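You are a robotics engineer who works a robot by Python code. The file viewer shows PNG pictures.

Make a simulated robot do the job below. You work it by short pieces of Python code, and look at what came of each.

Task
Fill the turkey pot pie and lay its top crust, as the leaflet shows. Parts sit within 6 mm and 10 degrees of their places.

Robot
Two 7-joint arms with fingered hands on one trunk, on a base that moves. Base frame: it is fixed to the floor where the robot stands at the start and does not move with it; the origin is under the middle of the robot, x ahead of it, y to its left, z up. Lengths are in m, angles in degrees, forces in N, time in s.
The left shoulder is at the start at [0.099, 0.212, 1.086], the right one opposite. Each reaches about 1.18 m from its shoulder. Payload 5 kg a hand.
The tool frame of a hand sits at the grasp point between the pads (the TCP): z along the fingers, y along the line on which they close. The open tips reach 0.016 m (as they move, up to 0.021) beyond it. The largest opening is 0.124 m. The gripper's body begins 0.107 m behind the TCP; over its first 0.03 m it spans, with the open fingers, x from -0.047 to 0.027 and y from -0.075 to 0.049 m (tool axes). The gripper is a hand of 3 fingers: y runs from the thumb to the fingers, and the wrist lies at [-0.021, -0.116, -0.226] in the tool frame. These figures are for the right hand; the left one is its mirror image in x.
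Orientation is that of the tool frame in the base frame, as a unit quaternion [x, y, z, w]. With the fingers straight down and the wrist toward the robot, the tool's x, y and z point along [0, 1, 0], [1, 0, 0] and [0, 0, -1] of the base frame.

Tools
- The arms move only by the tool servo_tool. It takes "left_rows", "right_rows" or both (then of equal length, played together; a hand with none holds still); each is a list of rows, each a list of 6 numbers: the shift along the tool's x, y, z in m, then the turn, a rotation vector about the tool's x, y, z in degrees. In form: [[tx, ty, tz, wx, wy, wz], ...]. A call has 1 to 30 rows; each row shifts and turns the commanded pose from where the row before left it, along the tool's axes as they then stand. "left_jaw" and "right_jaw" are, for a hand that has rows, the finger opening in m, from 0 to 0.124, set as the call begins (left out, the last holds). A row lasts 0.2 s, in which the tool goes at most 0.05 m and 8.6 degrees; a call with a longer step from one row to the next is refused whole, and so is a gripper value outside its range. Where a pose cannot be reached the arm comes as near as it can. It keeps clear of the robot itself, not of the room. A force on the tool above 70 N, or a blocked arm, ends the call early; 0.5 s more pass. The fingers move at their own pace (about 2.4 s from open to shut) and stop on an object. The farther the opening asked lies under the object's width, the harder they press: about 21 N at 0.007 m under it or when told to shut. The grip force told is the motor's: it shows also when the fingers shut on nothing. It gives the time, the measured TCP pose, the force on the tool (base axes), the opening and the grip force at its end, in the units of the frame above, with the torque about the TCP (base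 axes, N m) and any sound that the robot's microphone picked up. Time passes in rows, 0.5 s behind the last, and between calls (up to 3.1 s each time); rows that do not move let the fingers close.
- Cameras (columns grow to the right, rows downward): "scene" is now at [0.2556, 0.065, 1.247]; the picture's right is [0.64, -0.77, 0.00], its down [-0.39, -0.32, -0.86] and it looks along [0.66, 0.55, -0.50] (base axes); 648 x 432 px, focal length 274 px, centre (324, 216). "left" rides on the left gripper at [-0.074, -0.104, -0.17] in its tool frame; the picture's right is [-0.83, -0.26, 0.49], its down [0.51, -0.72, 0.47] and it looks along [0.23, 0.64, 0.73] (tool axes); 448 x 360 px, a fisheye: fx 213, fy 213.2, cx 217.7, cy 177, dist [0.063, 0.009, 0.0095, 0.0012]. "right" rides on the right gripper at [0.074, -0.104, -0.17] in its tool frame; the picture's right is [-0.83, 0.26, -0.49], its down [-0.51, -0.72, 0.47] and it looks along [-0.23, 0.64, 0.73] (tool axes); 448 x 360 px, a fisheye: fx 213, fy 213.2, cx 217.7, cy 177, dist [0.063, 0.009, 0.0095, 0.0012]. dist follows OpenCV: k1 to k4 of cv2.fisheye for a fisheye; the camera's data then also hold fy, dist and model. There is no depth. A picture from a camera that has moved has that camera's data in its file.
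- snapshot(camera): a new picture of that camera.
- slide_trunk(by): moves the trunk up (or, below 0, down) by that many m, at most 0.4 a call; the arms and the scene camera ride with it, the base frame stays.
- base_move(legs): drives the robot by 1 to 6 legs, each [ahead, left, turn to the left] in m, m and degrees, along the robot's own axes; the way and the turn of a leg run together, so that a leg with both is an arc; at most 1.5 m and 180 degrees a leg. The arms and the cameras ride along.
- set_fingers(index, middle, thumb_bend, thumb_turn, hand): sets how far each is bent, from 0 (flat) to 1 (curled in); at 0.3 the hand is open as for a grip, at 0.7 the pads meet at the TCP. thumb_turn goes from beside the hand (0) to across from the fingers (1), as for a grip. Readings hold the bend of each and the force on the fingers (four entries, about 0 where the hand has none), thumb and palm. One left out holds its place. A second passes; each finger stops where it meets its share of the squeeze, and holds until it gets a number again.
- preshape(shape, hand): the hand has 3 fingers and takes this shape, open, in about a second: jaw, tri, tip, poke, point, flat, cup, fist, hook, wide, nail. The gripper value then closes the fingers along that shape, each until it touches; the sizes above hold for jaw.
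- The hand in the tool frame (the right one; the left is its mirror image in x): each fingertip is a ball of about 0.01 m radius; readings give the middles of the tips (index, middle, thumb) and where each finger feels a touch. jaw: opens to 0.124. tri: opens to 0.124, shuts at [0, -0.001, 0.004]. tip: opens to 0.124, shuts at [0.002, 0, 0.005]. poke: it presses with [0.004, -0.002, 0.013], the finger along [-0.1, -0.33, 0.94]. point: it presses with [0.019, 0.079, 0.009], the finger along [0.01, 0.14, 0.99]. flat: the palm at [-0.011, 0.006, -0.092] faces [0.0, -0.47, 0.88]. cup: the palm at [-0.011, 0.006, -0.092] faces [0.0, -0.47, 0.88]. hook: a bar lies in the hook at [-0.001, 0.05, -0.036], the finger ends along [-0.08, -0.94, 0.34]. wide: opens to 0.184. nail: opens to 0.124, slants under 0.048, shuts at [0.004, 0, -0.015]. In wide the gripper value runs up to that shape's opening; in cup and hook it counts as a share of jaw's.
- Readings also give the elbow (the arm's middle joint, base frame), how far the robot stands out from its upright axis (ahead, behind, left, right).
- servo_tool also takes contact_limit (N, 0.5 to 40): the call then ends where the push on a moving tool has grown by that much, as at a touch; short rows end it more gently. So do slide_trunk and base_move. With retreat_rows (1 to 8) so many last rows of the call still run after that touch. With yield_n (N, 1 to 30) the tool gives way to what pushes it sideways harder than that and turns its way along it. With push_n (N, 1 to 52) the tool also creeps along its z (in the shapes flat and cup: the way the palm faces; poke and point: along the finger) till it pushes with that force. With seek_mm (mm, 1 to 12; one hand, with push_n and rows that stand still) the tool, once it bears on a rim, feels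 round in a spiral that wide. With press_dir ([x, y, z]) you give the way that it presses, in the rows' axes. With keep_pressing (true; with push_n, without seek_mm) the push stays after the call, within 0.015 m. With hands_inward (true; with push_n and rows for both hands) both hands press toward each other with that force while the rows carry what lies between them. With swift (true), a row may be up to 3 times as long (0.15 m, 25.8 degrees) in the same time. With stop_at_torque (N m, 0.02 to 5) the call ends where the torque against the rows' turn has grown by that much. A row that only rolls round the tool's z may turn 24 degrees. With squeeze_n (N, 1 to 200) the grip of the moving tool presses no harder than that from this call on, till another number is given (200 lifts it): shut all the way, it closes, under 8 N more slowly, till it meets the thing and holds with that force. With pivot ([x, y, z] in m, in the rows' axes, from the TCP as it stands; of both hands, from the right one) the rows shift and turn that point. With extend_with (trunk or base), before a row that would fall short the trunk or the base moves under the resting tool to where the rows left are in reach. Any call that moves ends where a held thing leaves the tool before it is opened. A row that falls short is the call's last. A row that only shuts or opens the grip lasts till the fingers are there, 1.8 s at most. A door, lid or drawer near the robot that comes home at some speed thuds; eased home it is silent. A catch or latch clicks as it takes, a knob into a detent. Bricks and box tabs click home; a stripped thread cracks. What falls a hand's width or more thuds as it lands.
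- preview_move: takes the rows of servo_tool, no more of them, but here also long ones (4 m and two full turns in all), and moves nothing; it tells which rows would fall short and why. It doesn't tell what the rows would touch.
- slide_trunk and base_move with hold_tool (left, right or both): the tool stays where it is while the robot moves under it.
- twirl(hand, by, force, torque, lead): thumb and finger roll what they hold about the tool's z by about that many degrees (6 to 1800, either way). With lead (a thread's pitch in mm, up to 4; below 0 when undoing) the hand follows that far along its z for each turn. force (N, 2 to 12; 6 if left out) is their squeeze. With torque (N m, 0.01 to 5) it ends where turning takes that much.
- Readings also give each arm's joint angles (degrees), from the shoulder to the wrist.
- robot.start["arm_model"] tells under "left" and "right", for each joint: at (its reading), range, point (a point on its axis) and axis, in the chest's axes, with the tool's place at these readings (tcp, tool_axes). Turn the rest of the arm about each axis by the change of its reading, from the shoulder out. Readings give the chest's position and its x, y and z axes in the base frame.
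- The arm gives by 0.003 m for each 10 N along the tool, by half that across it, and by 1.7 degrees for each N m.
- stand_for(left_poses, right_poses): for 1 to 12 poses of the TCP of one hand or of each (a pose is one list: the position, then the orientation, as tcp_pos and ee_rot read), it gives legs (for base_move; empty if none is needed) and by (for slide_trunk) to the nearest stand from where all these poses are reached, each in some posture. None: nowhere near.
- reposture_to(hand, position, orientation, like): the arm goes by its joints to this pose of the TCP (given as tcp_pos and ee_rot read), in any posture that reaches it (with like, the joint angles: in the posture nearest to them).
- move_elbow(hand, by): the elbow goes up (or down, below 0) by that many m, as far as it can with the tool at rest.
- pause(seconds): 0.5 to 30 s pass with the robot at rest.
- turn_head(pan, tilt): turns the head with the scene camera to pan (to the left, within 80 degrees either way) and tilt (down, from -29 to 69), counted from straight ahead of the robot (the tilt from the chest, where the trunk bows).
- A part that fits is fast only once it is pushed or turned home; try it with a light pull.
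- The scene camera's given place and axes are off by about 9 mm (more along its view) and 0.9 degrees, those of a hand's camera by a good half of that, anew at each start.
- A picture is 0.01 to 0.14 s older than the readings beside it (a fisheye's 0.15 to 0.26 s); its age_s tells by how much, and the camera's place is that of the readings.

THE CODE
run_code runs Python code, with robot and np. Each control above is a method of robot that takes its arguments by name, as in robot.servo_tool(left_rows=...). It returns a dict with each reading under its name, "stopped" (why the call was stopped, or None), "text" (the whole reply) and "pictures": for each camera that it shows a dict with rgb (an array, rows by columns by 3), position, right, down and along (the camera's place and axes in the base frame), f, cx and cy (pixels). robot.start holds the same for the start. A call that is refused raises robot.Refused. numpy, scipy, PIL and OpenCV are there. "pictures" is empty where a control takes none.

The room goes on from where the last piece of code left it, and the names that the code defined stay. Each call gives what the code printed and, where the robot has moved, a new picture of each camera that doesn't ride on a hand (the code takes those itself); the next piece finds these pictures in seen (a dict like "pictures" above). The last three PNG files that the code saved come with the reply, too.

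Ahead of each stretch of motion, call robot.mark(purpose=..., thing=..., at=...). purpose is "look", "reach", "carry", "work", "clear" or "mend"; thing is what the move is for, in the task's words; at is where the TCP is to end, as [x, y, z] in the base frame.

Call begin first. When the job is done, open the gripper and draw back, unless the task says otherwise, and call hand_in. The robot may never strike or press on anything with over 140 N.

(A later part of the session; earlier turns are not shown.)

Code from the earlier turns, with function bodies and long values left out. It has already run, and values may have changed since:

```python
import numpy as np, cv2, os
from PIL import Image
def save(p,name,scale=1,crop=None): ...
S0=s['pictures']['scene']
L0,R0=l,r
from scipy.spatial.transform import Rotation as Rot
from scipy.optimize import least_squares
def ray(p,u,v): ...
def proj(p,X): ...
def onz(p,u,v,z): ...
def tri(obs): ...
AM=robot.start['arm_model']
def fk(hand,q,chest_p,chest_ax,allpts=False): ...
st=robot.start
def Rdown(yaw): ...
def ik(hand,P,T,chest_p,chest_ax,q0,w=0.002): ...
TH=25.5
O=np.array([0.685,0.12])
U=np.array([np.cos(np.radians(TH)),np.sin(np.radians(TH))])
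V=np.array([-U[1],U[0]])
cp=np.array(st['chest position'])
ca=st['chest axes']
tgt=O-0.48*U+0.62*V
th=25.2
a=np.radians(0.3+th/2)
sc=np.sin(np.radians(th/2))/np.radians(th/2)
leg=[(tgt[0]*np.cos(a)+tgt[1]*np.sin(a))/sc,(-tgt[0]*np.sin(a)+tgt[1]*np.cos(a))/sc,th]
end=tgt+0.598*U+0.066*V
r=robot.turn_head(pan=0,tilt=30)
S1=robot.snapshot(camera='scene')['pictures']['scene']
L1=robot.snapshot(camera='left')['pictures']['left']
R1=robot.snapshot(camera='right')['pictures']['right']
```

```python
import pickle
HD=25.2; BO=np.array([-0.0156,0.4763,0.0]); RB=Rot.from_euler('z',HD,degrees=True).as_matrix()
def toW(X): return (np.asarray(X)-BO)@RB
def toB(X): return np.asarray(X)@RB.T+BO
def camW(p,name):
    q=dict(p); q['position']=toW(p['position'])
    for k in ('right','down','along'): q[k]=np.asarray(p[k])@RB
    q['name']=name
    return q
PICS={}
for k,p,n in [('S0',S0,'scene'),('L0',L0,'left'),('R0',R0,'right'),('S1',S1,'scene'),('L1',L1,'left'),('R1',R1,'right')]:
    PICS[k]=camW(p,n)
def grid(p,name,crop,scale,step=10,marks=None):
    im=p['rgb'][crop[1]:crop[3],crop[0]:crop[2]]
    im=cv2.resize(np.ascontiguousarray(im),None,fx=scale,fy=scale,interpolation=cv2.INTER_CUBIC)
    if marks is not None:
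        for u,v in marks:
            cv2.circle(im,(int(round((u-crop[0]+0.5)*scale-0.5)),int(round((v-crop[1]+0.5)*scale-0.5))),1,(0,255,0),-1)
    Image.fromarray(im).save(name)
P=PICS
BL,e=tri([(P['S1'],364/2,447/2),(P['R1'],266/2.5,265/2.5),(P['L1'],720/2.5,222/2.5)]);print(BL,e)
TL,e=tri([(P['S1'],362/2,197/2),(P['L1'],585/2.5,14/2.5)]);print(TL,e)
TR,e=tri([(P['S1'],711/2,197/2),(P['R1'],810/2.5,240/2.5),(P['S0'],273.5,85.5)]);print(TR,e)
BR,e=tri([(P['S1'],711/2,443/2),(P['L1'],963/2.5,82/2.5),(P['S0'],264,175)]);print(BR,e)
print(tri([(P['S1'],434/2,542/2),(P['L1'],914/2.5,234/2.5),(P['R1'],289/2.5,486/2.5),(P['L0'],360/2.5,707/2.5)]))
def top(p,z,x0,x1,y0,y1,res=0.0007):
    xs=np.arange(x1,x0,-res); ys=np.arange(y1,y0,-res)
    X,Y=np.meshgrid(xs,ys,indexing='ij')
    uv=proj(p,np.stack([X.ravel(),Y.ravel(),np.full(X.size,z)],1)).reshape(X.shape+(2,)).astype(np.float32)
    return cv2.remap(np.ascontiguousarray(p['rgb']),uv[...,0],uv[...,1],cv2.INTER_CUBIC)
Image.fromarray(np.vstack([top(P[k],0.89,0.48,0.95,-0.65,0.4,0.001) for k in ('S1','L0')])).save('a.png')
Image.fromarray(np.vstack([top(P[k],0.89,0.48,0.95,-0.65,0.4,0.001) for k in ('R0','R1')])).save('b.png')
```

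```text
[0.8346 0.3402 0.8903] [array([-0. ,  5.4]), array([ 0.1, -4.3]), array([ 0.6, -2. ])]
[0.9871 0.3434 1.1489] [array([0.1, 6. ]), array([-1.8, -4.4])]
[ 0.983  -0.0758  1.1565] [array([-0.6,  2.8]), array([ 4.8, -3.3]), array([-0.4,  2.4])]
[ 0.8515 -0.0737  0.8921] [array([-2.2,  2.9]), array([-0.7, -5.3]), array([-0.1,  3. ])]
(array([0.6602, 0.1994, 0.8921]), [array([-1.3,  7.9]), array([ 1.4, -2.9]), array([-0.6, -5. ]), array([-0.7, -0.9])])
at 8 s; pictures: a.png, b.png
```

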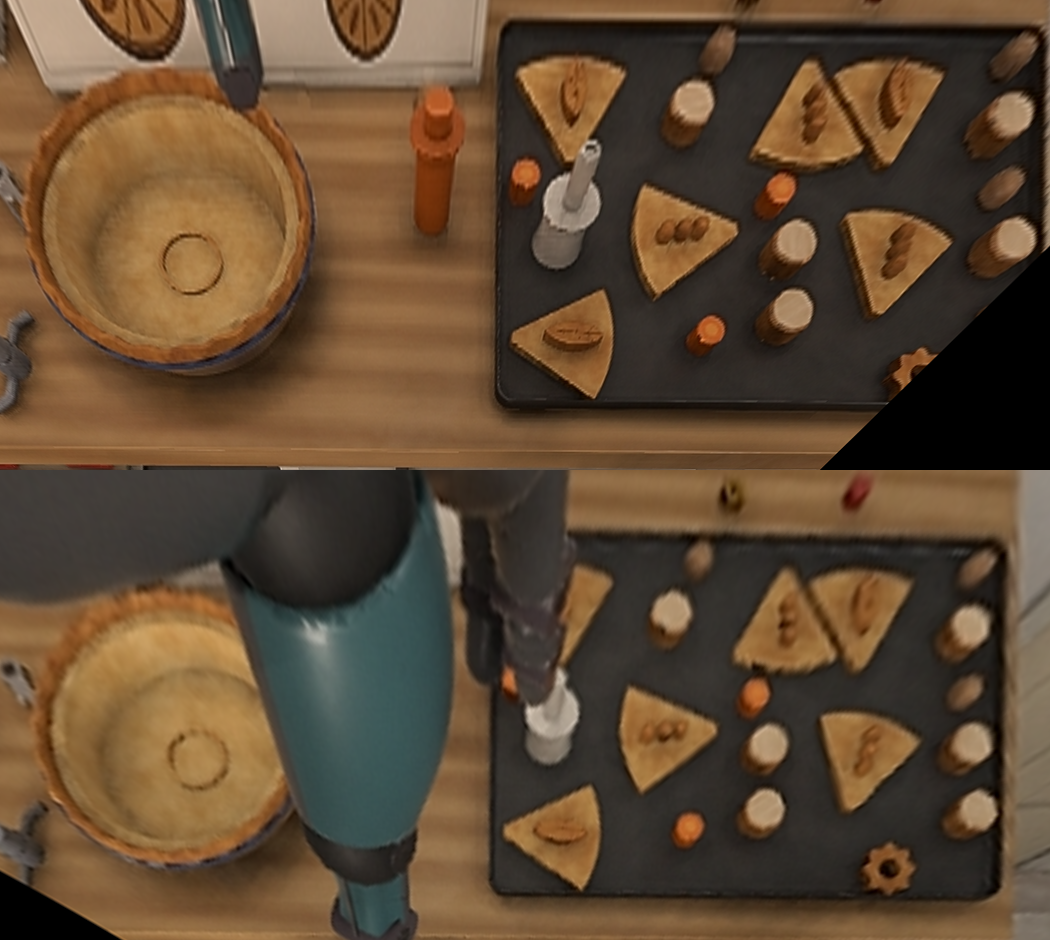

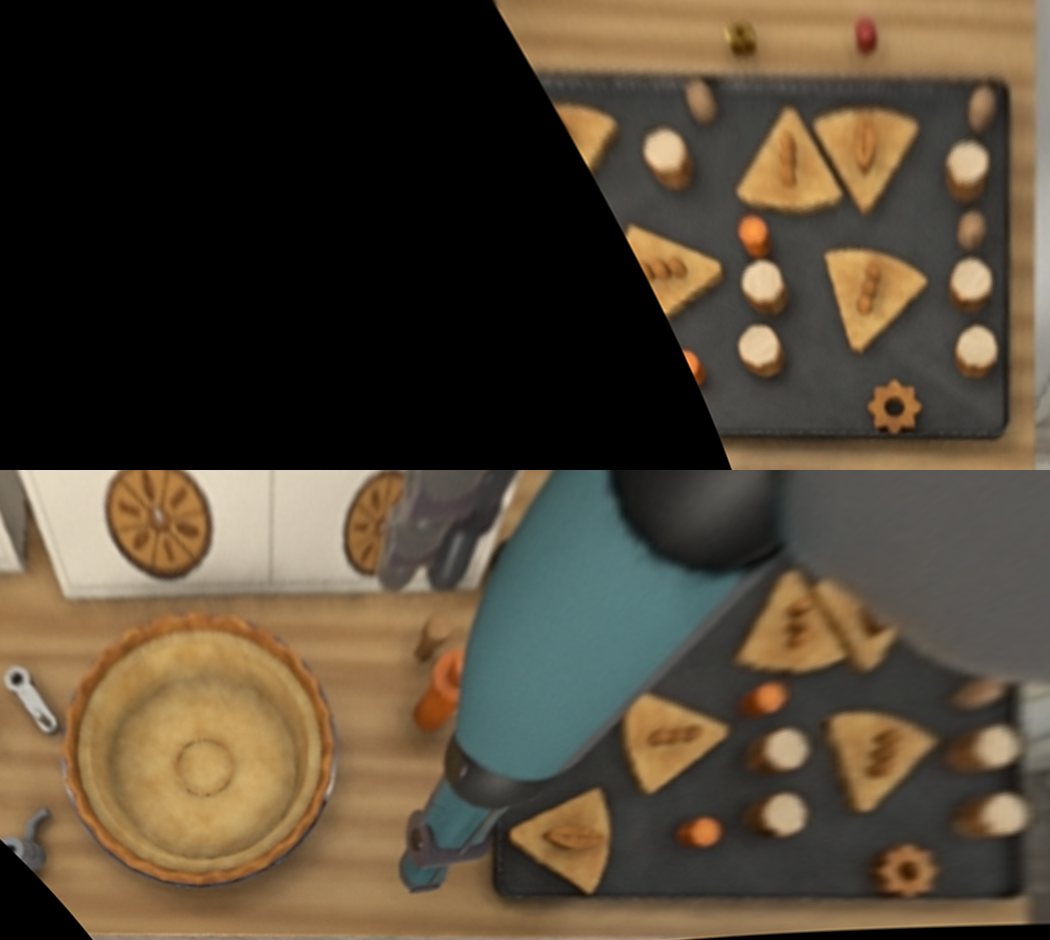

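```python
def tv(k,c,r,z=0.89): return proj(PICS[k],[0.95-r*0.001,0.4-c*0.001,z])[0]
def blob(p,uv,rad=16,ch='lum',frac=0.5,show=False):
    S=4; u0,v0=int(round(uv[0])),int(round(uv[1]))
    im=cv2.copyMakeBorder(np.ascontiguousarray(p['rgb']),rad,rad,rad,rad,cv2.BORDER_REPLICATE)[v0:v0+2*rad+1,u0:u0+2*rad+1].astype(np.float32)
    im=cv2.resize(im,None,fx=S,fy=S,interpolation=cv2.INTER_CUBIC)
    g={'lum':im.mean(2),'b':im[...,2],'dark':-im[...,0],'rb':im[...,0]-im[...,2],'r':im[...,0]}[ch]
    c=int((rad+0.5)*S); val=np.median(g[c-4:c+4,c-4:c+4]); lo=np.percentile(g,20)
    m=(g>lo+frac*(val-lo)).astype(np.uint8)
    n,lab=cv2.connectedComponents(m,connectivity=4); m=lab==lab[c,c]
    vv,uu=np.nonzero(m)
    return np.array([(uu.mean()+0.5)/S-0.5+u0-rad,(vv.mean()+0.5)/S-0.5+v0-rad])
OBS={}
def add(k,n,uv): OBS[(k,n)]=np.array(uv,float)
T={'S1':dict(T1=(692,100),T2=(795,242),T3=(792,310),T4=(1012,113),T5=(1013,239)),
'L0':dict(T1=(673,139),T2=(768,274),T3=(764,338),T4=(969,156),T5=(973,273),T6=(977,338)),
'R0':dict(T1=(664,150),T2=(763,282),T3=(759,345),T4=(967,161),T5=(971,279),T6=(977,347)),
'R1':dict(T2=(788,279),T3=(787,344),T5=(998,276))}
for k in T:
    for n,(c,r) in T[k].items(): add(k,n,blob(PICS[k],tv(k,c,r),ch='b',frac=0.55))
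for n,(u,v) in dict(T1=(461,132),T2=(548,226),T3=(522,273),T4=(872,183),T5=(883,266),T6=(898,327)).items():
    add('S0',n,blob(PICS['S0'],(200+u/4-0.4,150+v/4-0.4),ch='b',frac=0.55))
for k,uv in dict(S0=(200+741/4-.4,150+371/4-.4),L0=tv('L0',889,398),R0=tv('R0',894,407),R1=tv('R1',906,401)).items(): add(k,'G',uv)
def sc(u,v,s): return ((u+0.5)/s-0.5,(v+0.5)/s-0.5)
add('S1','ring',tv('S1',192,264));add('L0','ring',tv('L0',199,290));add('R1','ring',tv('R1',205,297));add('L1','ring',sc(914,234,2.5))
add('S1','BL',sc(364,447,2));add('R1','BL',sc(266,265,2.5));add('L1','BL',sc(720,222,2.5))
add('S1','TL',sc(362,197,2));add('L1','TL',sc(585,14,2.5))
add('S1','TR',sc(711,197,2));add('R1','TR',sc(810,240,2.5));add('S0','TR',(140+668/5-.4,70+79/5-.4))
add('S1','blue',sc(255,450,2));add('R1','blue',sc(158,208,2.5));add('L1','blue',sc(637,280,2.5));add('S0','blue',(504/4-.4,60+412/4-.4))
add('S1','red',sc(987,407,2));add('R0','red',sc(290,142,2.5));add('L0','red',sc(591,207,2.5));add('S0','red',(200+734/4-.4,150+105/4-.4))
add('S1','p1',sc(411,266,2));add('R1','p1',sc(435,82,2.5));add('L1','p1',sc(664,45,2.5))
add('S1','p5',sc(411,339,2));add('R1','p5',sc(383,168,2.5));add('L1','p5',sc(704,107,2.5));add('S0','p5',(140+170/5-.4,70+302/5-.4))
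add('S1','pA',sc(620,407,2));add('L1','pA',sc(894,81,2.5));add('S0','pA',(140+475/5-.4,70+447/5-.4))
add('R1','pF',sc(387,274,2.5));add('L1','pF',sc(771,145,2.5));add('S0','pF',(140+220/5-.4,70+418/5-.4))
add('S1','cBR',sc(339,433,2));add('R1','cBR',sc(249,228,2.5));add('L1','cBR',sc(678,233,2.5))
add('S1','cTR',sc(338,194,2));add('L1','cTR',sc(549,30,2.5))
add('S1','cTL',sc(4,193,2));add('L1','cTL',sc(283,224,2.5))
CAL={n:np.zeros(6) for n in ('scene','left','right')}
def cal(p,c=None):
    c=CAL[p['name']] if c is None else c
    M=np.stack([p['right'],p['down'],p['along']],1)
    u_,_,vt=np.linalg.svd(M); M=u_@vt
    q=dict(p); q['position']=p['position']+M@c[:3]
    M2=M@Rot.from_rotvec(c[3:]).as_matrix()
    q['right'],q['down'],q['along']=M2.T
    return q
PTS={}
def bundle(sig=0.5,verbose=True):
    names=sorted({n for k,n in OBS if sum(1 for kk,nn in OBS if nn==n)>=2})
    X0=np.array([tri([(cal(PICS[k]),*uv) for (k,nn),uv in OBS.items() if nn==n])[0] for n in names])
    cams=['scene','left','right']
    pri=np.array([[.006,.006,.010]+[np.radians(.9)]*3]+[[.004,.004,.005]+[np.radians(.5)]*3]*2)
    bypic={}
    for (k,n),uv in OBS.items():
        if n in names: bypic.setdefault(k,[]).append((names.index(n),uv))
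    def f(x):
        C=x[:18].reshape(3,6); X=x[18:].reshape(-1,3); out=[]
        for k,l in bypic.items():
            p=cal(PICS[k],C[cams.index(PICS[k]['name'])])
            out.append(((proj(p,X[[i for i,_ in l]])-np.array([uv for _,uv in l]))/sig).ravel())
        out.append((C/pri).ravel())
        return np.concatenate(out)
    r=least_squares(f,np.r_[np.concatenate([CAL[c] for c in cams]),X0.ravel()],loss='soft_l1',f_scale=2,x_scale=0.01)
    for i,c in enumerate(cams): CAL[c]=r.x[6*i:6*i+6]
    for n,X in zip(names,r.x[18:].reshape(-1,3)): PTS[n]=X
    if verbose:
        for c in cams: print(c,CAL[c][:3]*1000,np.degrees(CAL[c][3:]))
        for n in names: print(n,PTS[n],{k:tuple(np.round(proj(cal(PICS[k]),PTS[n])[0]-uv,1).tolist()) for (k,nn),uv in OBS.items() if nn==n})
bundle()
```

```text
scene [-2.1053 14.1973  2.2446] [-0.2544  0.5917  0.1387]
left [-2.4447 -1.5546 -4.1345] [ 0.4003  0.6232 -0.034 ]
right [ 0.2035 -1.8423  1.9226] [0.2416 0.4565 0.5866]
BL [0.8376 0.3349 0.8867] {'S1': (0.2, -0.5), 'R1': (-0.2, -0.1), 'L1': (0.3, 0.6)}
G [ 0.5487 -0.4979  0.8935] {'S0': (-0.1, 0.2), 'L0': (0.1, 0.0), 'R0': (0.0, -0.2), 'R1': (0.1, 0.0)}
T1 [ 0.7966 -0.276   0.9018] {'S1': (-0.0, -0.1), 'L0': (-0.0, -0.0), 'R0': (0.1, 0.2), 'S0': (-0.1, -0.1)}
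T2 [ 0.6672 -0.3706  0.9018] {'S1': (-0.0, 0.0), 'L0': (-0.2, -0.0), 'R0': (0.0, 0.2), 'R1': (-0.0, 0.1), 'S0': (0.1, -0.2)}
T3 [ 0.604  -0.3671  0.9018] {'S1': (0.1, 0.1), 'L0': (-0.2, -0.1), 'R0': (0.0, 0.1), 'R1': (-0.1, -0.1), 'S0': (-0.1, -0.1)}
T4 [ 0.7835 -0.5726  0.9017] {'S1': (-0.0, 0.0), 'L0': (-0.0, 0.1), 'R0': (0.0, 0.1), 'S0': (0.0, -0.2)}
T5 [ 0.6679 -0.5746  0.9017] {'S1': (-0.0, 0.1), 'L0': (0.0, -0.1), 'R0': (-0.0, -0.0), 'R1': (0.0, -0.0), 'S0': (0.0, -0.1)}
T6 [ 0.6019 -0.5795  0.9013] {'L0': (-0.1, 0.1), 'R0': (-0.0, 0.1), 'S0': (0.1, -0.1)}
TL [0.9887 0.3373 1.144 ] {'S1': (-0.1, 0.4), 'L1': (-0.2, -0.5)}
TR [ 0.9935 -0.0817  1.1449] {'S1': (-0.7, 0.1), 'R1': (0.3, 0.3), 'S0': (0.4, -0.2)}
blue [0.8292 0.4606 0.8868] {'S1': (-0.1, 0.0), 'R1': (0.2, 0.1), 'L1': (-0.0, 0.0), 'S0': (0.0, -0.1)}
cBR [0.8703 0.3807 0.8847] {'S1': (0.3, 0.4), 'R1': (-0.3, -0.3), 'L1': (-0.0, -0.4)}
cTL [1.0231 0.7946 1.1455] {'S1': (0.1, -0.4), 'L1': (0.3, 0.5)}
cTR [1.0151 0.3785 1.144 ] {'S1': (-0.1, 0.5), 'L1': (-0.2, -0.6)}
p1 [0.9488 0.2795 1.0732] {'S1': (-0.1, -0.1), 'R1': (0.1, 0.0), 'L1': (0.0, 0.2)}
p5 [0.9043 0.279  0.9981] {'S1': (0.2, -0.4), 'R1': (-0.2, 0.1), 'L1': (0.0, 0.2), 'S0': (-0.0, 0.1)}
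pA [0.8635 0.0274 0.9255] {'S1': (0.3, -0.2), 'L1': (-0.1, 0.1), 'S0': (-0.3, 0.2)}
pF [0.8654 0.2277 0.9294] {'R1': (0.1, -0.1), 'L1': (0.0, 0.1), 'S0': (-0.0, 0.0)}
red [ 0.9341 -0.4714  0.8871] {'S1': (-0.0, -0.2), 'R0': (-0.1, -0.2), 'L0': (0.2, 0.2), 'S0': (0.1, 0.3)}
ring [0.6603 0.1948 0.8915] {'S1': (-0.1, 0.5), 'L0': (-0.1, -0.1), 'R1': (0.0, -0.4), 'L1': (0.3, -0.2)}
at 8 s; pictures: none, as the robot has not moved
```

```python
LO=PTS['TL'].copy(); LX=PTS['TR']-PTS['TL']; LW=np.linalg.norm(LX); LX/=LW
LY=PTS['BL']-PTS['TL']; LY-=LX*(LY@LX); LH=np.linalg.norm(LY); LY/=LH; LN=np.cross(LY,LX); print(LW,LH,LN)
def leaf(p,a0=0,a1=0.42,b0=0,b1=0.298,res=0.00035):
    A,B=np.meshgrid(np.arange(a0,a1,res),np.arange(b0,b1,res))
    X=LO+A[...,None]*LX+B[...,None]*LY
    uv=proj(p,X.reshape(-1,3)).reshape(A.shape+(2,)).astype(np.float32)
    return cv2.remap(np.ascontiguousarray(p['rgb']),uv[...,0],uv[...,1],cv2.INTER_LANCZOS4)
Image.fromarray(leaf(cal(PICS['R1']))).save('a.png')
Image.fromarray(leaf(cal(PICS['S1']))).save('b.png')
def state():
    return robot.snapshot(camera='scene')
def poseW(r,hand):
    return toW(r[hand+'_tcp_pos']), RB.T@Rot.from_quat(r[hand+'_ee_rot']).as_matrix()
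LAST=r
Pl,Tl=poseW(r,'left'); Pr,Tr=poseW(r,'right'); print(Pl,Pr)
def mount(hand,pic,r):
    Pw,Tw=poseW(r,hand); q=cal(pic)
    return Tw.T@(q['position']-Pw), Tw.T@np.stack([q['right'],q['down'],q['along']],1)
ML=mount('left',PICS['L1'],r); MR=mount('right',PICS['R1'],r); print(ML,MR)
def vcam(hand,Pw,Tw):
    m=ML if hand=='left' else MR
    q={k:v for k,v in PICS['L1'].items() if k!='rgb'}
    q['position']=Pw+Tw@m[0]; q['right'],q['down'],q['along']=(Tw@m[1]).T
    return q
CHP=toW(r['chest position']); CHA=np.array(r['chest axes'])@RB; print(CHP,CHA)
# free-view mask of left camera
poly=np.array([(0,440),(100,405),(250,350),(370,295),(430,310),(500,365),(545,420),(510,470),(535,600),(610,670),(640,750),(600,780),(510,740),(420,690),(330,600),(170,750),(80,860),(0,900)])/2.5
mk=np.zeros((360,448),np.uint8); cv2.circle(mk,(218,177),262,1,-1); cv2.fillPoly(mk,[poly.astype(np.int32)],0); mk[0]=mk[-1]=0; mk[:,0]=mk[:,-1]=0
from scipy.ndimage import distance_transform_edt as edt, map_coordinates
big=np.pad(mk,300); SDF=edt(big)-edt(1-big)
def sdfL(uv): return map_coordinates(SDF,[uv[:,1]+300,uv[:,0]+300],order=1,mode='nearest')
HP=np.array([[x,y,z] for x in(-.031,.037) for y,z in((-.083,.015),(.091,.015),(.07,-.08),(-.075,-.107),(.05,-.14))]+[[-.074-.03,-.104+.02,-.17+.02],[.021,-.116,-.226]])
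def plan_view(panels,seed):
    pts=np.array([LO+(a+0.042*np.cos(t))*LX+(b+0.037*np.sin(t))*LY for a,b in panels for t in np.arange(8)*np.pi/4])
    cs=np.array([LO+a*LX+b*LY for a,b in panels]); rg=np.array(AM['left']['range'])
    def ev(q):
        Pw,Tw,J=fk('left',q,CHP,CHA,True); c=vcam('left',Pw,Tw)
        s=sdfL(proj(c,pts)); u0=proj(c,cs)
        Jx=(proj(c,cs+LX*.001)-u0); Jy=(proj(c,cs+LY*.001)-u0)
        res=np.sqrt(np.abs(Jx[:,0]*Jy[:,1]-Jx[:,1]*Jy[:,0]))
        H=HP@Tw.T+Pw
        cl=np.r_[(H-LO)@LN-0.04,H[:,2]-1.0,(J[3:]-LO)@LN-0.12,J[3:,2]-1.0]
        return s,res,cl,Pw,Tw
    def f(q):
        s,res,cl,Pw,Tw=ev(q)
        return np.r_[np.minimum(s-6,0)*0.1,1/np.maximum(res,.05),np.minimum(cl,0)*200,0.002*(q-q0)]
    q0=np.array(LAST['left_joint angles'],float)
    best=None; rng=np.random.default_rng(seed)
    for t in range(6):
        qi,_=ik('left',np.array([0.78,0.2,1.04]),Rdown(rng.uniform(-90,0)),CHP,CHA,q0)
        rr=least_squares(f,np.clip(qi+rng.normal(0,8,7),rg[:,0]+9,rg[:,1]-9),bounds=(rg[:,0]+8,rg[:,1]-8),max_nfev=80)
        if best is None or rr.cost<best.cost: best=rr
    s,res,cl,Pw,Tw=ev(best.x)
    print('res px/mm',res,'margin',s.min(),cl.min(),'q',best.x.round(0),'P',Pw,'\nT',Tw.T.round(2).tolist())
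    return Pw,Tw
pc={i+1:(0.058+0.1012*(i%4),0.082+0.087*(i//4)) for i in range(8)}; pc['F']=(0.108,0.246); pc['A']=(0.31,0.25)
VA=plan_view([pc[5],pc[6]],0); VB=plan_view([pc[3],pc[4],pc[7],pc[8]],0); VC=plan_view([pc['A']],0); VD=plan_view([pc[i] for i in (3,4,5,6,7,8,'A')],0)
```

```text
0.4190333762201093 0.29832931612619634 [-0.8622 -0.0087  0.5065]
Traceback (most recent call last):
  File "code9", line 16, in <module>
    Pl,Tl=poseW(r,'left'); Pr,Tr=poseW(r,'right'); print(Pl,Pr)
          ~~~~~^^^^^^^^^^
  File "code9", line 14, in poseW
    return toW(r[hand+'_tcp_pos']), RB.T@Rot.from_quat(r[hand+'_ee_rot']).as_matrix()
               ~^^^^^^^^^^^^^^^^^
TypeError: 'int' object is not subscriptable
at 8 s; pictures: a.png, b.png
```

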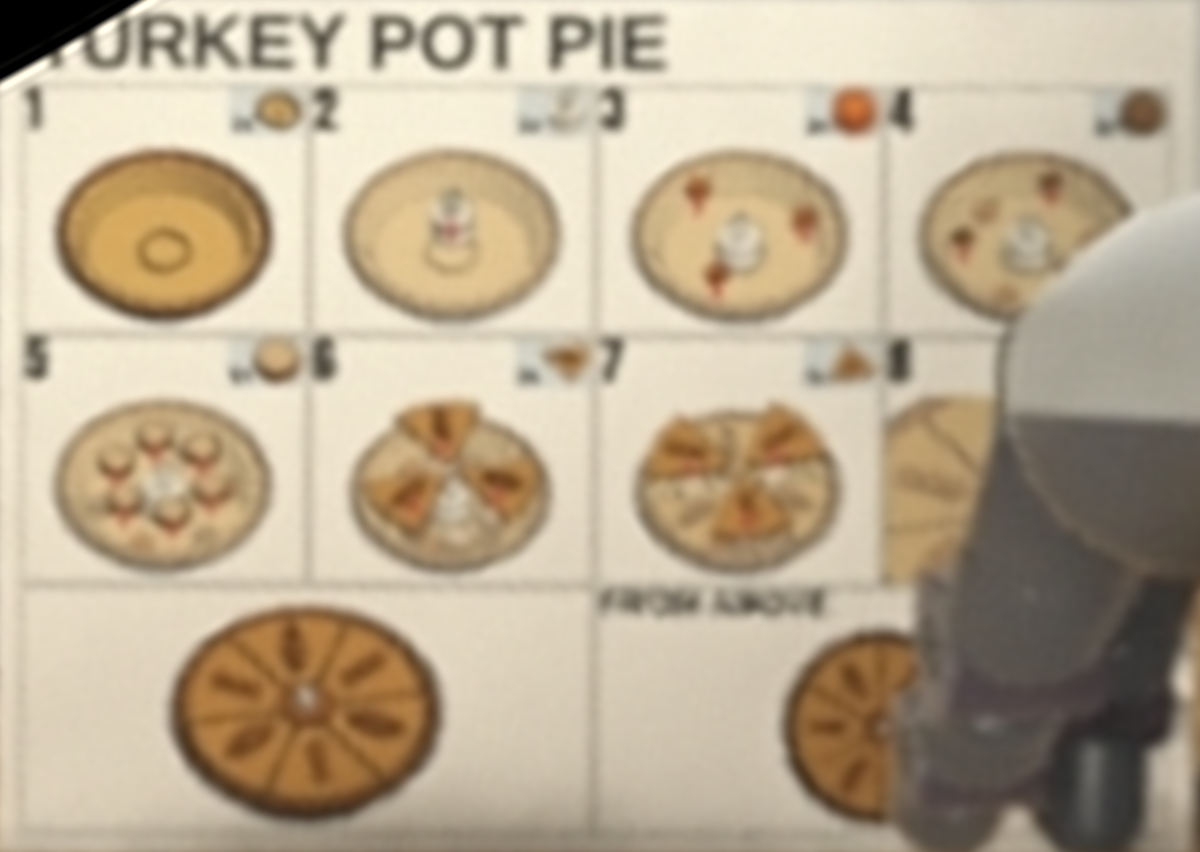

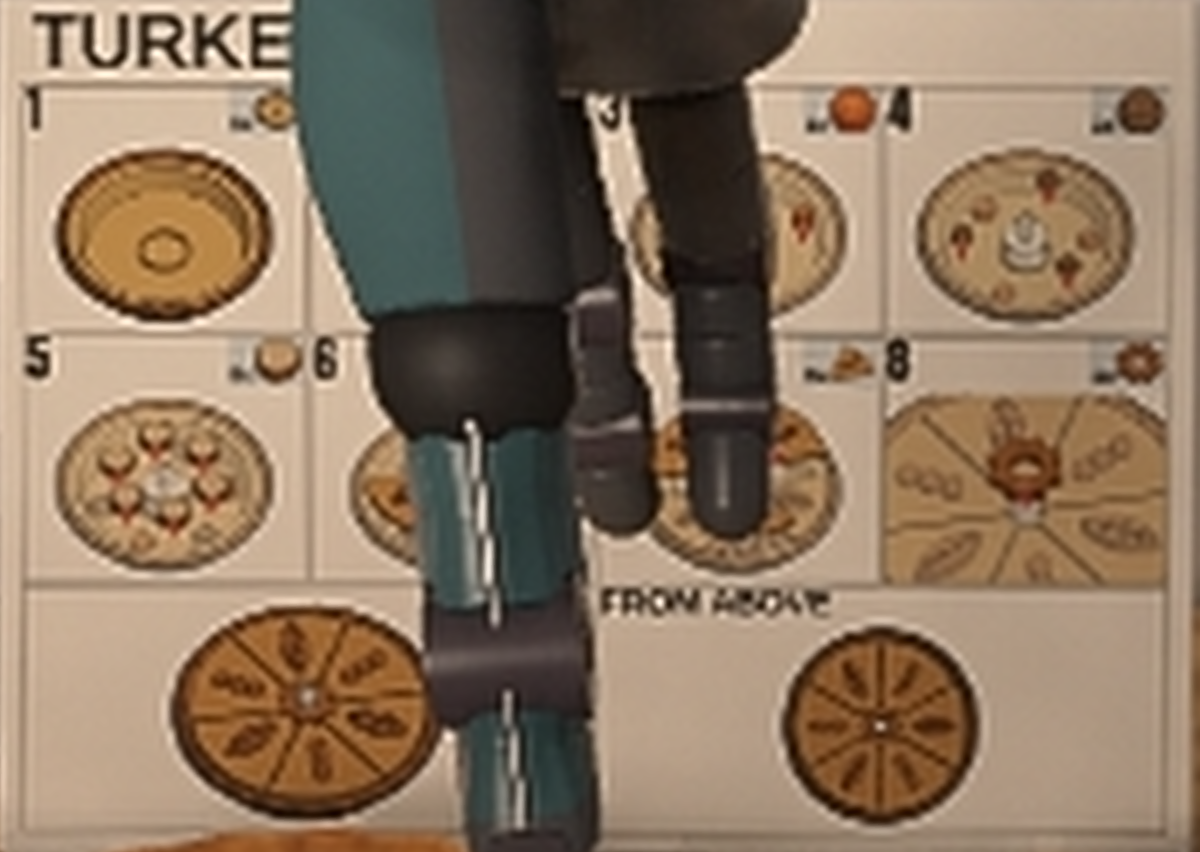

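```python
LAST=robot.snapshot(camera='scene'); print(LAST.keys())
r=LAST
Pl,Tl=poseW(r,'left'); Pr,Tr=poseW(r,'right'); print(Pl,Pr)
def mount(hand,pic,r):
    Pw,Tw=poseW(r,hand); q=cal(pic)
    return Tw.T@(q['position']-Pw), Tw.T@np.stack([q['right'],q['down'],q['along']],1)
ML=mount('left',PICS['L1'],r); MR=mount('right',PICS['R1'],r); print(ML,MR)
def vcam(hand,Pw,Tw):
    m=ML if hand=='left' else MR
    q={k:v for k,v in PICS['L1'].items() if k!='rgb'}
    q['position']=Pw+Tw@m[0]; q['right'],q['down'],q['along']=(Tw@m[1]).T
    return q
CHP=toW(r['chest position']); CHA=np.array(r['chest axes'])@RB; print(CHP,CHA)
poly=np.array([(0,440),(100,405),(250,350),(370,295),(430,310),(500,365),(545,420),(510,470),(535,600),(610,670),(640,750),(600,780),(510,740),(420,690),(330,600),(170,750),(80,860),(0,900)])/2.5
mk=np.zeros((360,448),np.uint8); cv2.circle(mk,(218,177),262,1,-1); cv2.fillPoly(mk,[poly.astype(np.int32)],0); mk[0]=mk[-1]=0; mk[:,0]=mk[:,-1]=0
from scipy.ndimage import distance_transform_edt as edt, map_coordinates
big=np.pad(mk,300); SDF=edt(big)-edt(1-big)
def sdfL(uv): return map_coordinates(SDF,[uv[:,1]+300,uv[:,0]+300],order=1,mode='nearest')
HP=np.array([[x,y,z] for x in(-.031,.037) for y,z in((-.083,.015),(.091,.015),(.07,-.08),(-.075,-.107),(.05,-.14))]+[[-.074-.03,-.104+.02,-.17+.02],[.021,-.116,-.226]])
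def plan_view(panels,seed):
    pts=np.array([LO+(a+0.042*np.cos(t))*LX+(b+0.035*np.sin(t))*LY for a,b in panels for t in np.arange(8)*np.pi/4])
    cs=np.array([LO+a*LX+b*LY for a,b in panels]); rg=np.array(AM['left']['range'])
    def ev(q):
        Pw,Tw,J=fk('left',q,CHP,CHA,True); c=vcam('left',Pw,Tw)
        s=sdfL(proj(c,pts)); u0=proj(c,cs)
        Jx=(proj(c,cs+LX*.001)-u0); Jy=(proj(c,cs+LY*.001)-u0)
        res=np.sqrt(np.abs(Jx[:,0]*Jy[:,1]-Jx[:,1]*Jy[:,0]))
        H=HP@Tw.T+Pw
        cl=np.r_[(H-LO)@LN-0.04,H[:,2]-0.99,(J[3:]-LO)@LN-0.12,J[3:,2]-1.0]
        return s,res,cl,Pw,Tw
    def f(q):
        s,res,cl,Pw,Tw=ev(q)
        return np.r_[np.minimum(s-6,0)*0.1,1/np.maximum(res,.05),np.minimum(cl,0)*200,0.002*(q-q0)]
    q0=np.array(LAST['left_joint angles'],float)
    best=None; rng=np.random.default_rng(seed)
    for t in range(5):
        qi,_=ik('left',np.array([0.78,0.2,1.04]),Rdown(rng.uniform(-90,0)),CHP,CHA,q0)
        rr=least_squares(f,np.clip(qi+rng.normal(0,8,7),rg[:,0]+9,rg[:,1]-9),bounds=(rg[:,0]+8,rg[:,1]-8),max_nfev=60)
        if best is None or rr.cost<best.cost: best=rr
    s,res,cl,Pw,Tw=ev(best.x)
    print('res px/mm',res,'margin',s.min(),cl.min(),'q',best.x.round(0),'P',Pw,'\nT',Tw.T.round(2).tolist())
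    return Pw,Tw
pc={i+1:(0.057+0.1007*(i%4),0.082+0.088*(i//4)) for i in range(8)}; pc['F']=(0.107,0.249); pc['A']=(0.308,0.254)
VA=plan_view([pc[5],pc[6]],0); VB=plan_view([pc[3],pc[4],pc[7],pc[8]],0); VC=plan_view([pc[4]],0); VD=plan_view([pc[i] for i in (3,4,5,6,7)],0)
```

```text
dict_keys(['stopped', 'text', 'taken', 'pictures'])
Traceback (most recent call last):
  File "code10", line 4, in <module>
    Pl,Tl=poseW(r,'left'); Pr,Tr=poseW(r,'right'); print(Pl,Pr)
          ~~~~~^^^^^^^^^^
  File "code9", line 14, in poseW
    return toW(r[hand+'_tcp_pos']), RB.T@Rot.from_quat(r[hand+'_ee_rot']).as_matrix()
               ~^^^^^^^^^^^^^^^^^
KeyError: 'left_tcp_pos'
at 8 s; pictures: none, as the robot has not moved
```

```python
LAST={'left_tcp_pos':[0.1189,1.1914,1.1249],'left_ee_rot':[0.536,0.844,0,0],'right_tcp_pos':[0.4972,0.7899,1.0881],'right_ee_rot':[0.537,0.844,-0.001,0.001],
'left_joint angles':[20.2,72.6,72.6,120.0,90.0,-111.0,14.3],'right_joint angles':[131.6,21.7,-63.9,121.4,69.9,-115.2,88.4],'chest position':[0.0593,0.5119,1.0988],'chest axes':[[0.7307,0.3433,-0.59],[-0.4252,0.9051,0.0],[0.534,0.2509,0.8074]]}
r=LAST
Pl,Tl=poseW(r,'left'); Pr,Tr=poseW(r,'right'); print(Pl,Pr)
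def mount(hand,pic,r):
    Pw,Tw=poseW(r,hand); q=cal(pic)
    return Tw.T@(q['position']-Pw), Tw.T@np.stack([q['right'],q['down'],q['along']],1)
ML=mount('left',PICS['L1'],r); MR=mount('right',PICS['R1'],r); print(ML,MR)
def vcam(hand,Pw,Tw):
    m=ML if hand=='left' else MR
    q={k:v for k,v in PICS['L1'].items() if k!='rgb'}
    q['position']=Pw+Tw@m[0]; q['right'],q['down'],q['along']=(Tw@m[1]).T
    return q
CHP=toW(r['chest position']); CHA=np.array(r['chest axes'])@RB; print(CHP,CHA)
poly=np.array([(0,440),(100,405),(250,350),(370,295),(430,310),(500,365),(545,420),(510,470),(535,600),(610,670),(640,750),(600,780),(510,740),(420,690),(330,600),(170,750),(80,860),(0,900)])/2.5
mk=np.zeros((360,448),np.uint8); cv2.circle(mk,(218,177),262,1,-1); cv2.fillPoly(mk,[poly.astype(np.int32)],0); mk[0]=mk[-1]=0; mk[:,0]=mk[:,-1]=0
from scipy.ndimage import distance_transform_edt as edt, map_coordinates
big=np.pad(mk,300); SDF=edt(big)-edt(1-big)
def sdfL(uv): return map_coordinates(SDF,[uv[:,1]+300,uv[:,0]+300],order=1,mode='nearest')
HP=np.array([[x,y,z] for x in(-.031,.037) for y,z in((-.083,.015),(.091,.015),(.07,-.08),(-.075,-.107),(.05,-.14))]+[[-.074-.03,-.104+.02,-.17+.02],[.021,-.116,-.226]])
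def plan_view(panels,seed):
    pts=np.array([LO+(a+0.042*np.cos(t))*LX+(b+0.035*np.sin(t))*LY for a,b in panels for t in np.arange(8)*np.pi/4])
    cs=np.array([LO+a*LX+b*LY for a,b in panels]); rg=np.array(AM['left']['range'])
    def ev(q):
        Pw,Tw,J=fk('left',q,CHP,CHA,True); c=vcam('left',Pw,Tw)
        s=sdfL(proj(c,pts)); u0=proj(c,cs)
        Jx=(proj(c,cs+LX*.001)-u0); Jy=(proj(c,cs+LY*.001)-u0)
        res=np.sqrt(np.abs(Jx[:,0]*Jy[:,1]-Jx[:,1]*Jy[:,0]))
        H=HP@Tw.T+Pw
        cl=np.r_[(H-LO)@LN-0.04,H[:,2]-0.99,(J[3:]-LO)@LN-0.12,J[3:,2]-1.0]
        return s,res,cl,Pw,Tw
    def f(q):
        s,res,cl,Pw,Tw=ev(q)
        return np.r_[np.minimum(s-6,0)*0.1,1/np.maximum(res,.05),np.minimum(cl,0)*200,0.002*(q-q0)]
    q0=np.array(LAST['left_joint angles'],float)
    best=None; rng=np.random.default_rng(seed)
    for t in range(5):
        qi,_=ik('left',np.array([0.78,0.2,1.04]),Rdown(rng.uniform(-90,0)),CHP,CHA,q0)
        rr=least_squares(f,np.clip(qi+rng.normal(0,8,7),rg[:,0]+9,rg[:,1]-9),bounds=(rg[:,0]+8,rg[:,1]-8),max_nfev=60)
        if best is None or rr.cost<best.cost: best=rr
    s,res,cl,Pw,Tw=ev(best.x)
    print('res px/mm',res,'margin',s.min(),cl.min(),'q',best.x.round(0),'P',Pw,'\nT',Tw.T.round(2).tolist())
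    return Pw,Tw
pc={i+1:(0.057+0.1007*(i%4),0.082+0.088*(i//4)) for i in range(8)}; pc['F']=(0.107,0.249); pc['A']=(0.308,0.254)
VA=plan_view([pc[5],pc[6]],0); VB=plan_view([pc[3],pc[4],pc[7],pc[8]],0); VC=plan_view([pc[4]],0); VD=plan_view([pc[i] for i in (3,4,5,6,7)],0)
```

```text
[0.4262 0.5898 1.1249] [0.5975 0.0654 1.0881]
(array([-0.0723, -0.1055, -0.1755]), array([[-0.8325,  0.5092,  0.2183],
       [-0.2692, -0.7162,  0.6438],
       [ 0.4842,  0.4772,  0.7334]])) (array([ 0.0749, -0.1008, -0.1695]), array([[-0.8337, -0.5003, -0.2337],
       [ 0.2513, -0.7206,  0.6462],
       [-0.4917,  0.48  ,  0.7265]]))
[0.0829 0.0003 1.0988] [[ 0.8073 -0.0005 -0.59  ]
 [ 0.0006  1.      0.    ]
 [ 0.59   -0.0003  0.8074]]
res px/mm [0.9134 0.8863] margin 5.770561317452575 -0.00014148619869169127 q [-23. 123.  72. 102.  38. -34.  42.] P [0.9355 0.2681 1.1958] 
T [[0.24, 0.85, 0.48], [0.59, -0.51, 0.62], [0.77, 0.13, -0.62]]
res px/mm [0.8827 0.8724 0.7346 0.7224] margin 5.254915158542303 -0.0004714861143015961 q [-18. 137.  66. 104.  93. -78.  86.] P [0.767  0.1569 1.0301] 
T [[-0.45, 0.89, -0.1], [0.87, 0.42, -0.24], [-0.17, -0.2, -0.96]]
res px/mm [0.8234] margin 6.62410421167931 9.699738566600058e-05 q [-23. 138.  72.  98.  99. -79.  74.] P [0.772  0.136  1.0414] 
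T [[-0.33, 0.93, -0.13], [0.89, 0.27, -0.36], [-0.3, -0.24, -0.92]]
res px/mm [0.7699 0.6227 0.917  0.9241 0.8168] margin 3.068649410399412 0.00041393259609302097 q [-23. 130.  74. 103.  39. -39.  22.] P [0.9339 0.1995 1.2059] 
T [[0.27, 0.59, 0.76], [0.51, -0.76, 0.41], [0.82, 0.28, -0.5]]
at 8 s; pictures: none, as the robot has not moved
```

```python
from scipy.optimize import minimize
def view_ev(panels,Pw,Tw):
    pts=np.array([LO+(a+0.040*np.cos(t))*LX+(b+0.032*np.sin(t))*LY for a,b in panels for t in np.arange(8)*np.pi/4])
    cs=np.array([LO+a*LX+b*LY for a,b in panels])
    c=vcam('left',Pw,Tw); s=sdfL(proj(c,pts)); u0=proj(c,cs)
    Jx=(proj(c,cs+LX*.001)-u0); Jy=(proj(c,cs+LY*.001)-u0)
    res=np.sqrt(np.abs(Jx[:,0]*Jy[:,1]-Jx[:,1]*Jy[:,0]))
    H=HP@Tw.T+Pw
    return s,res,np.r_[(H-LO)@LN-0.035,H[:,2]-0.985]
def plan2(panels,n=8,seed=0):
    rng=np.random.default_rng(seed); out=[]
    for t in range(n):
        T0=Rdown(rng.uniform(-110,30))@Rot.from_rotvec(rng.normal(0,.4,3)).as_matrix()
        c=LO+np.mean([a for a,b in panels])*LX+np.mean([b for a,b in panels])*LY
        P0=c-T0@(ML[0]+ML[1]@np.array([.15,-.1,.25]))
        un=lambda x:(P0+x[:3]*0.2,T0@Rot.from_rotvec(x[3:]).as_matrix())
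        def con(x):
            s,res,cl=view_ev(panels,*un(x)); return np.r_[(s-6)/200,cl*5]
        rr=minimize(lambda x:np.mean(1/np.maximum(view_ev(panels,*un(x))[1],.05)**2),np.zeros(6),constraints={'type':'ineq','fun':con},method='SLSQP',options=dict(maxiter=60,eps=1e-4))
        Pw,Tw=un(rr.x); s,res,cl=view_ev(panels,Pw,Tw)
        if s.min()>3 and cl.min()>-.003:
            q,e=ik('left',Pw,Tw,CHP,CHA,np.array(LAST['left_joint angles'],float))
            out.append((rr.fun,res,Pw,Tw,q,e))
    out.sort(key=lambda o:o[0])
    for o in out[:4]: print(o[1].round(2),o[2].round(3),o[3].T.round(2).tolist(),o[4].round(0),round(o[5],3))
    print(); return out
OA=plan2([pc[5],pc[6]]); OB=plan2([pc[3],pc[4]]); OC=plan2([pc[i] for i in (3,4,7,8,'A')])
```

```text
[1.5  1.88] [0.914 0.264 1.152] [[-0.57, 0.37, 0.74], [0.38, -0.68, 0.63], [0.73, 0.63, 0.25]] [-37. 132.  63. 109. -36. -81.  55.] 0.0
[1.5  1.88] [0.914 0.264 1.152] [[-0.57, 0.37, 0.74], [0.38, -0.68, 0.63], [0.73, 0.63, 0.25]] [-37. 132.  63. 109. -36. -81.  55.] 0.0
[1.5  1.88] [0.914 0.264 1.152] [[-0.57, 0.37, 0.74], [0.38, -0.68, 0.63], [0.73, 0.63, 0.25]] [-37. 132.  63. 109. -36. -81.  55.] 0.0
[1.5  1.88] [0.914 0.264 1.152] [[-0.57, 0.37, 0.74], [0.38, -0.68, 0.63], [0.73, 0.63, 0.25]] [-37. 132.  63. 109. -36. -81.  55.] 0.0

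[1.5  1.88] [0.961 0.064 1.228] [[-0.57, 0.37, 0.74], [0.38, -0.68, 0.63], [0.73, 0.63, 0.25]] [-51. 147.  90. 100. -34. -70.  35.] 0.281
[1.5  1.88] [0.961 0.064 1.228] [[-0.57, 0.37, 0.74], [0.38, -0.68, 0.63], [0.73, 0.63, 0.25]] [-51. 147.  90. 100. -34. -70.  35.] 0.281
[1.5  1.88] [0.961 0.064 1.228] [[-0.57, 0.37, 0.74], [0.38, -0.68, 0.63], [0.73, 0.63, 0.25]] [-51. 147.  90. 100. -34. -70.  35.] 0.281
[1.5  1.88] [0.961 0.064 1.228] [[-0.57, 0.37, 0.74], [0.38, -0.68, 0.63], [0.73, 0.63, 0.25]] [-51. 147.  90. 100. -34. -70.  35.] 0.281

[0.74 0.94 0.91 1.24 1.2 ] [0.869 0.123 1.065] [[-0.47, 0.88, 0.08], [0.52, 0.2, 0.83], [0.71, 0.43, -0.55]] [ -44.  147.   79.  113.    5. -106.   93.] 0.001
[0.74 1.03 0.86 1.27 1.07] [0.831 0.134 1.059] [[-0.58, 0.71, 0.39], [0.73, 0.25, 0.63], [0.35, 0.65, -0.67]] [ -46.  147.   88.  112.   18. -115.   74.] 0.302
[0.74 1.03 0.86 1.27 1.07] [0.831 0.134 1.059] [[-0.58, 0.71, 0.39], [0.73, 0.25, 0.63], [0.35, 0.65, -0.67]] [ -46.  147.   88.  112.   18. -115.   74.] 0.303
[0.74 1.03 0.86 1.27 1.07] [0.831 0.134 1.059] [[-0.58, 0.71, 0.39], [0.73, 0.25, 0.63], [0.35, 0.65, -0.67]] [ -46.  147.   88.  112.   18. -115.   74.] 0.303
at 8 s; pictures: none, as the robot has not moved
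```

```python
_,_,Pa,Ta,_,_=OA[0]
ca_=LO+np.mean([pc[5][0],pc[6][0]])*LX+pc[5][1]*LY
rgL=np.array(AM['left']['range'])
for spin in range(-180,180,20):
    Rs=Rot.from_rotvec(LN*np.radians(spin)).as_matrix(); Tw=Rs@Ta; row=[]
    q=np.array(LAST['left_joint angles'],float)
    for c2 in ([0.107,0.17],[0.31,0.082],[0.31,0.19]):
        c=LO+c2[0]*LX+c2[1]*LY; Pw=c+Rs@(Pa-ca_)
        best=None
        for qs in (q,np.array([60,60,30,90,0,-30,0.]),np.array([-20,120,60,100,30,-40,40.]),np.array([90,30,30,60,-60,30,60.])):
            q1,e=ik('left',Pw,Tw,CHP,CHA,qs)
            mg=np.min(np.minimum(q1-rgL[:,0],rgL[:,1]-q1)); scv=mg-e*1000
            if best is None or scv>best[0]: best=(scv,q1,e)
        J=fk('left',best[1],CHP,CHA,True)[2]
        row.append('%4.0f hz%.2f el%.2f'%(best[0],(HP@Tw.T+Pw)[:,2].min(),J[3,2])+str(best[1].round(0)))
    print(spin,Tw[:,2].round(2),row)
```

```text
-180 [ 0.15 -0.62 -0.77] ['  11 hz0.84 el1.13[134.  48. -92.  96. 104. -94. 161.]', '   3 hz0.92 el1.20[142.  25. -95.  81. 112. -93. 168.]', '-147 hz0.82 el0.95[ 106.   23.  -54.   93.   80. -115.  172.]']
-160 [ 0.28 -0.79 -0.55] ['  14 hz0.84 el1.23[-26. 133.  58.  97. 129. -66. 158.]', '-243 hz0.92 el0.95[ 105.   13.  -35.   81.   75. -115.  172.]', '-158 hz0.83 el1.20[-37. 147.  71.  96. 123. -60. 172.]']
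-140 [ 0.42 -0.85 -0.3 ] ['  42 hz0.87 el1.04[115.  51. -68.  98. -68.  73.  -4.]', '  42 hz0.94 el1.08[124.  29. -70.  86. -73.  73.   8.]', '  46 hz0.85 el1.02[115.  33. -71.  98. -80.  67.  13.]']
-120 [ 0.57 -0.82 -0.04] ['  44 hz0.91 el0.98[104.  50. -55. 100. -68.  61.   3.]', '  52 hz0.98 el1.03[116.  29. -62.  90. -78.  59.  18.]', '  43 hz0.89 el0.96[107.  33. -62. 101. -85.  54.  21.]']
-100 [ 0.71 -0.68  0.19] ['  42 hz0.96 el0.93[ 94.  48. -44. 102. -70.  48.  11.]', '  51 hz1.03 el0.99[111.  29. -58.  93. -84.  42.  28.]', '  41 hz0.94 el0.93[102.  33. -59. 103. -93.  37.  33.]']
-80 [ 0.81 -0.46  0.36] ['  39 hz0.98 el0.90[ 88.  46. -39. 105. -73.  31.  19.]', '  49 hz1.06 el0.96[107.  28. -55.  95. -99.  26.  47.]', '  39 hz0.97 el0.86[  91.   27.  -47.  105. -111.   29.   48.]']
-60 [ 0.87 -0.19  0.46] ['  37 hz0.98 el0.95[ 97.  52. -55. 107. -27.   2. -13.]', '  47 hz1.05 el0.96[107.  28. -57.  97.  27. -14. -73.]', '  38 hz0.96 el0.88[ 94.  30. -54. 106.  11. -15. -66.]']
-40 [0.87 0.11 0.48] ['  36 hz0.97 el0.83[ 79.  38. -30. 108.   8.  -8. -55.]', '  46 hz1.05 el0.91[100.  23. -49.  97. -19. -22. -30.]', '  38 hz0.96 el0.83[ 88.  25. -49. 106. -32. -23. -24.]']
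-20 [0.82 0.4  0.4 ] ['  35 hz0.98 el0.79[ 76.  31. -25. 109. -36. -20. -12.]', '  44 hz1.05 el0.90[100.  21. -50.  97. -42. -38.  -3.]', '  39 hz0.96 el0.82[ 88.  22. -49. 105. -51. -40.  -1.]']
0 [0.73 0.63 0.25] ['  35 hz0.99 el0.79[ 77.  29. -27. 109. -50. -39.   7.]', '  39 hz1.06 el0.89[ 98.  16. -48.  95. -51. -55.   8.]', '  40 hz0.97 el0.81[ 87.  18. -47. 104. -59. -56.   9.]']
20 [0.6  0.8  0.03] ['  36 hz1.00 el0.78[ 78.  24. -25. 108. -54. -55.  14.]', '  33 hz1.08 el0.87[ 96.  10. -43.  93. -58. -69.  14.]', '  34 hz0.98 el0.79[ 84.  11. -42. 102. -66. -69.  14.]']
40 [ 0.46  0.86 -0.22] ['  38 hz1.02 el0.76[ 77.  15. -19. 106. -59. -67.  17.]', '  26 hz1.09 el0.86[ 95.   3. -36.  90. -64. -81.  19.]', '  27 hz1.00 el0.77[ 82.   4. -35.  99. -72. -81.  20.]']
60 [ 0.31  0.83 -0.47] ['  30 hz0.98 el0.76[ 78.   7. -13. 104. -64. -79.  20.]', '  19 hz1.06 el0.86[ 94.  -4. -28.  87. -71. -92.  24.]', '  19 hz0.96 el0.77[ 81.  -4. -29.  97. -76. -92.  25.]']
80 [ 0.17  0.69 -0.7 ] ['  22 hz0.95 el0.76[ 80.  -1.  -6. 102. -69. -90.  24.]', '  12 hz1.03 el0.87[  94.  -11.  -19.   83.  -76. -103.   30.]', '  12 hz0.93 el0.78[  81.  -11.  -22.   94.  -80. -102.   31.]']
100 [ 0.07  0.47 -0.88] ['  15 hz0.93 el0.78[  82.   -8.    1.  100.  -73. -100.   29.]', '   2 hz1.00 el0.88[  95.  -17.  -10.   81.  -79. -113.   38.]', '   3 hz0.91 el0.79[  81.  -17.  -14.   93.  -81. -112.   39.]']
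120 [ 0.01  0.2  -0.98] ['   5 hz0.92 el0.81[  86.  -15.   10.   98.  -76. -110.   35.]', '-294 hz0.99 el0.88[  93.  -23.   -2.   84.  -78. -115.   46.]', '-253 hz0.90 el0.79[  79.  -23.   -7.   95.  -79. -115.   48.]']
140 [ 0.01 -0.1  -0.99] ['   6 hz0.90 el1.20[ 146.   43. -109.   96.   85. -109.  142.]', '   6 hz0.97 el1.28[ 152.   18. -112.   79.  100. -109.  146.]', '  10 hz0.88 el1.24[ 147.   22. -113.   91.   98. -104.  157.]']
160 [ 0.05 -0.39 -0.92] ['  12 hz0.86 el1.17[ 140.   46. -101.   96.   95. -102.  152.]', '  13 hz0.94 el1.24[ 147.   22. -104.   79.  107. -102.  158.]', '   5 hz0.84 el1.20[ 142.   26. -104.   92.  103.  -97.  167.]']
at 8 s; pictures: none, as the robot has not moved
```

```python
robot.mark(purpose='reach',thing='the parts on the tray',at=[0.4972,0.7899,1.208])
LAST=robot.slide_trunk(by=0.12); print(LAST['text'])
def snap(cam,key):
    p=robot.snapshot(camera=cam)['pictures'][cam]; PICS[key]=camW(p,cam); PICS[key]['state']={k:v for k,v in LAST.items() if k not in('pictures','text')}; return PICS[key]
CHP=toW(LAST['chest position']); CHA=np.array(LAST['chest axes'])@RB; print(CHP,CHA)
snap('scene','S2');snap('left','L2');snap('right','R2'); print(PICS['S2']['position'],PICS['S2']['along'])
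```

```text
time: 10.5
left_tcp_pos: [0.1188, 1.1929, 1.244]
left_ee_rot: [0.537, 0.844, -0.001, 0.0]
left_wrist_force: [-1.1, 0.8, 0.0]
left_ft_torque: [-0.02, 0.0, 0.0]
left_grip_width: 0.1235
left_gripper_force: 0.0
left_shape: jaw
left_bend: [0.3, 0.3, 0.3, 0.97]
left_finger forces: [0.0, 0.0, 0.0, 0.0, 0.0, 0.0]
left_fingertips: [[-0.0091, 0.0716, 0.0042], [0.0162, 0.0712, 0.0042], [-0.0002, -0.072, 0.0018]]
left_joint angles: [31.9, 72.1, 57.2, 118.3, 86.3, -114.9, 14.3]
left_elbow: [-0.211, 1.1334, 1.0841]
right_tcp_pos: [0.4977, 0.7902, 1.2058]
right_ee_rot: [0.537, 0.844, -0.002, 0.001]
right_wrist_force: [-0.8, -0.6, -0.1]
right_ft_torque: [-0.03, 0.01, 0.02]
right_grip_width: 0.1235
right_gripper_force: 0.1
right_shape: jaw
right_bend: [0.3, 0.3, 0.3, 0.97]
right_finger forces: [0.1, 0.0, 0.0, 0.1, 0.1, 0.0]
right_fingertips: [[0.0092, 0.0709, 0.0047], [-0.0171, 0.0725, 0.0048], [-0.0006, -0.0722, 0.0028]]
right_joint angles: [124.5, 21.4, -63.1, 118.8, 68.2, -115.0, 85.3]
right_elbow: [0.6202, 0.3797, 1.253]
trunk travel left (down, up): [-0.395, 0.168]
robot x, y, heading: [-0.0155, 0.4763, 25.2]
stands out: [0.694, 0.272, 0.753, 0.44]
chest position: [0.0411, 0.5032, 1.2111]
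chest axes: [[0.7839, 0.3682, -0.4999], [-0.4252, 0.9051, -0.0002], [0.4524, 0.2127, 0.8661]]
head pan, tilt: [-0.1, 30.1]
[0.0628 0.0002 1.2111] [[ 0.8661 -0.0006 -0.4999]
 [ 0.0006  1.     -0.0002]
 [ 0.4999 -0.0002  0.8661]]
[ 0.2496 -0.0003  1.3699] [ 0.8652 -0.0018 -0.5015]
at 10 s; pictures: scene
```

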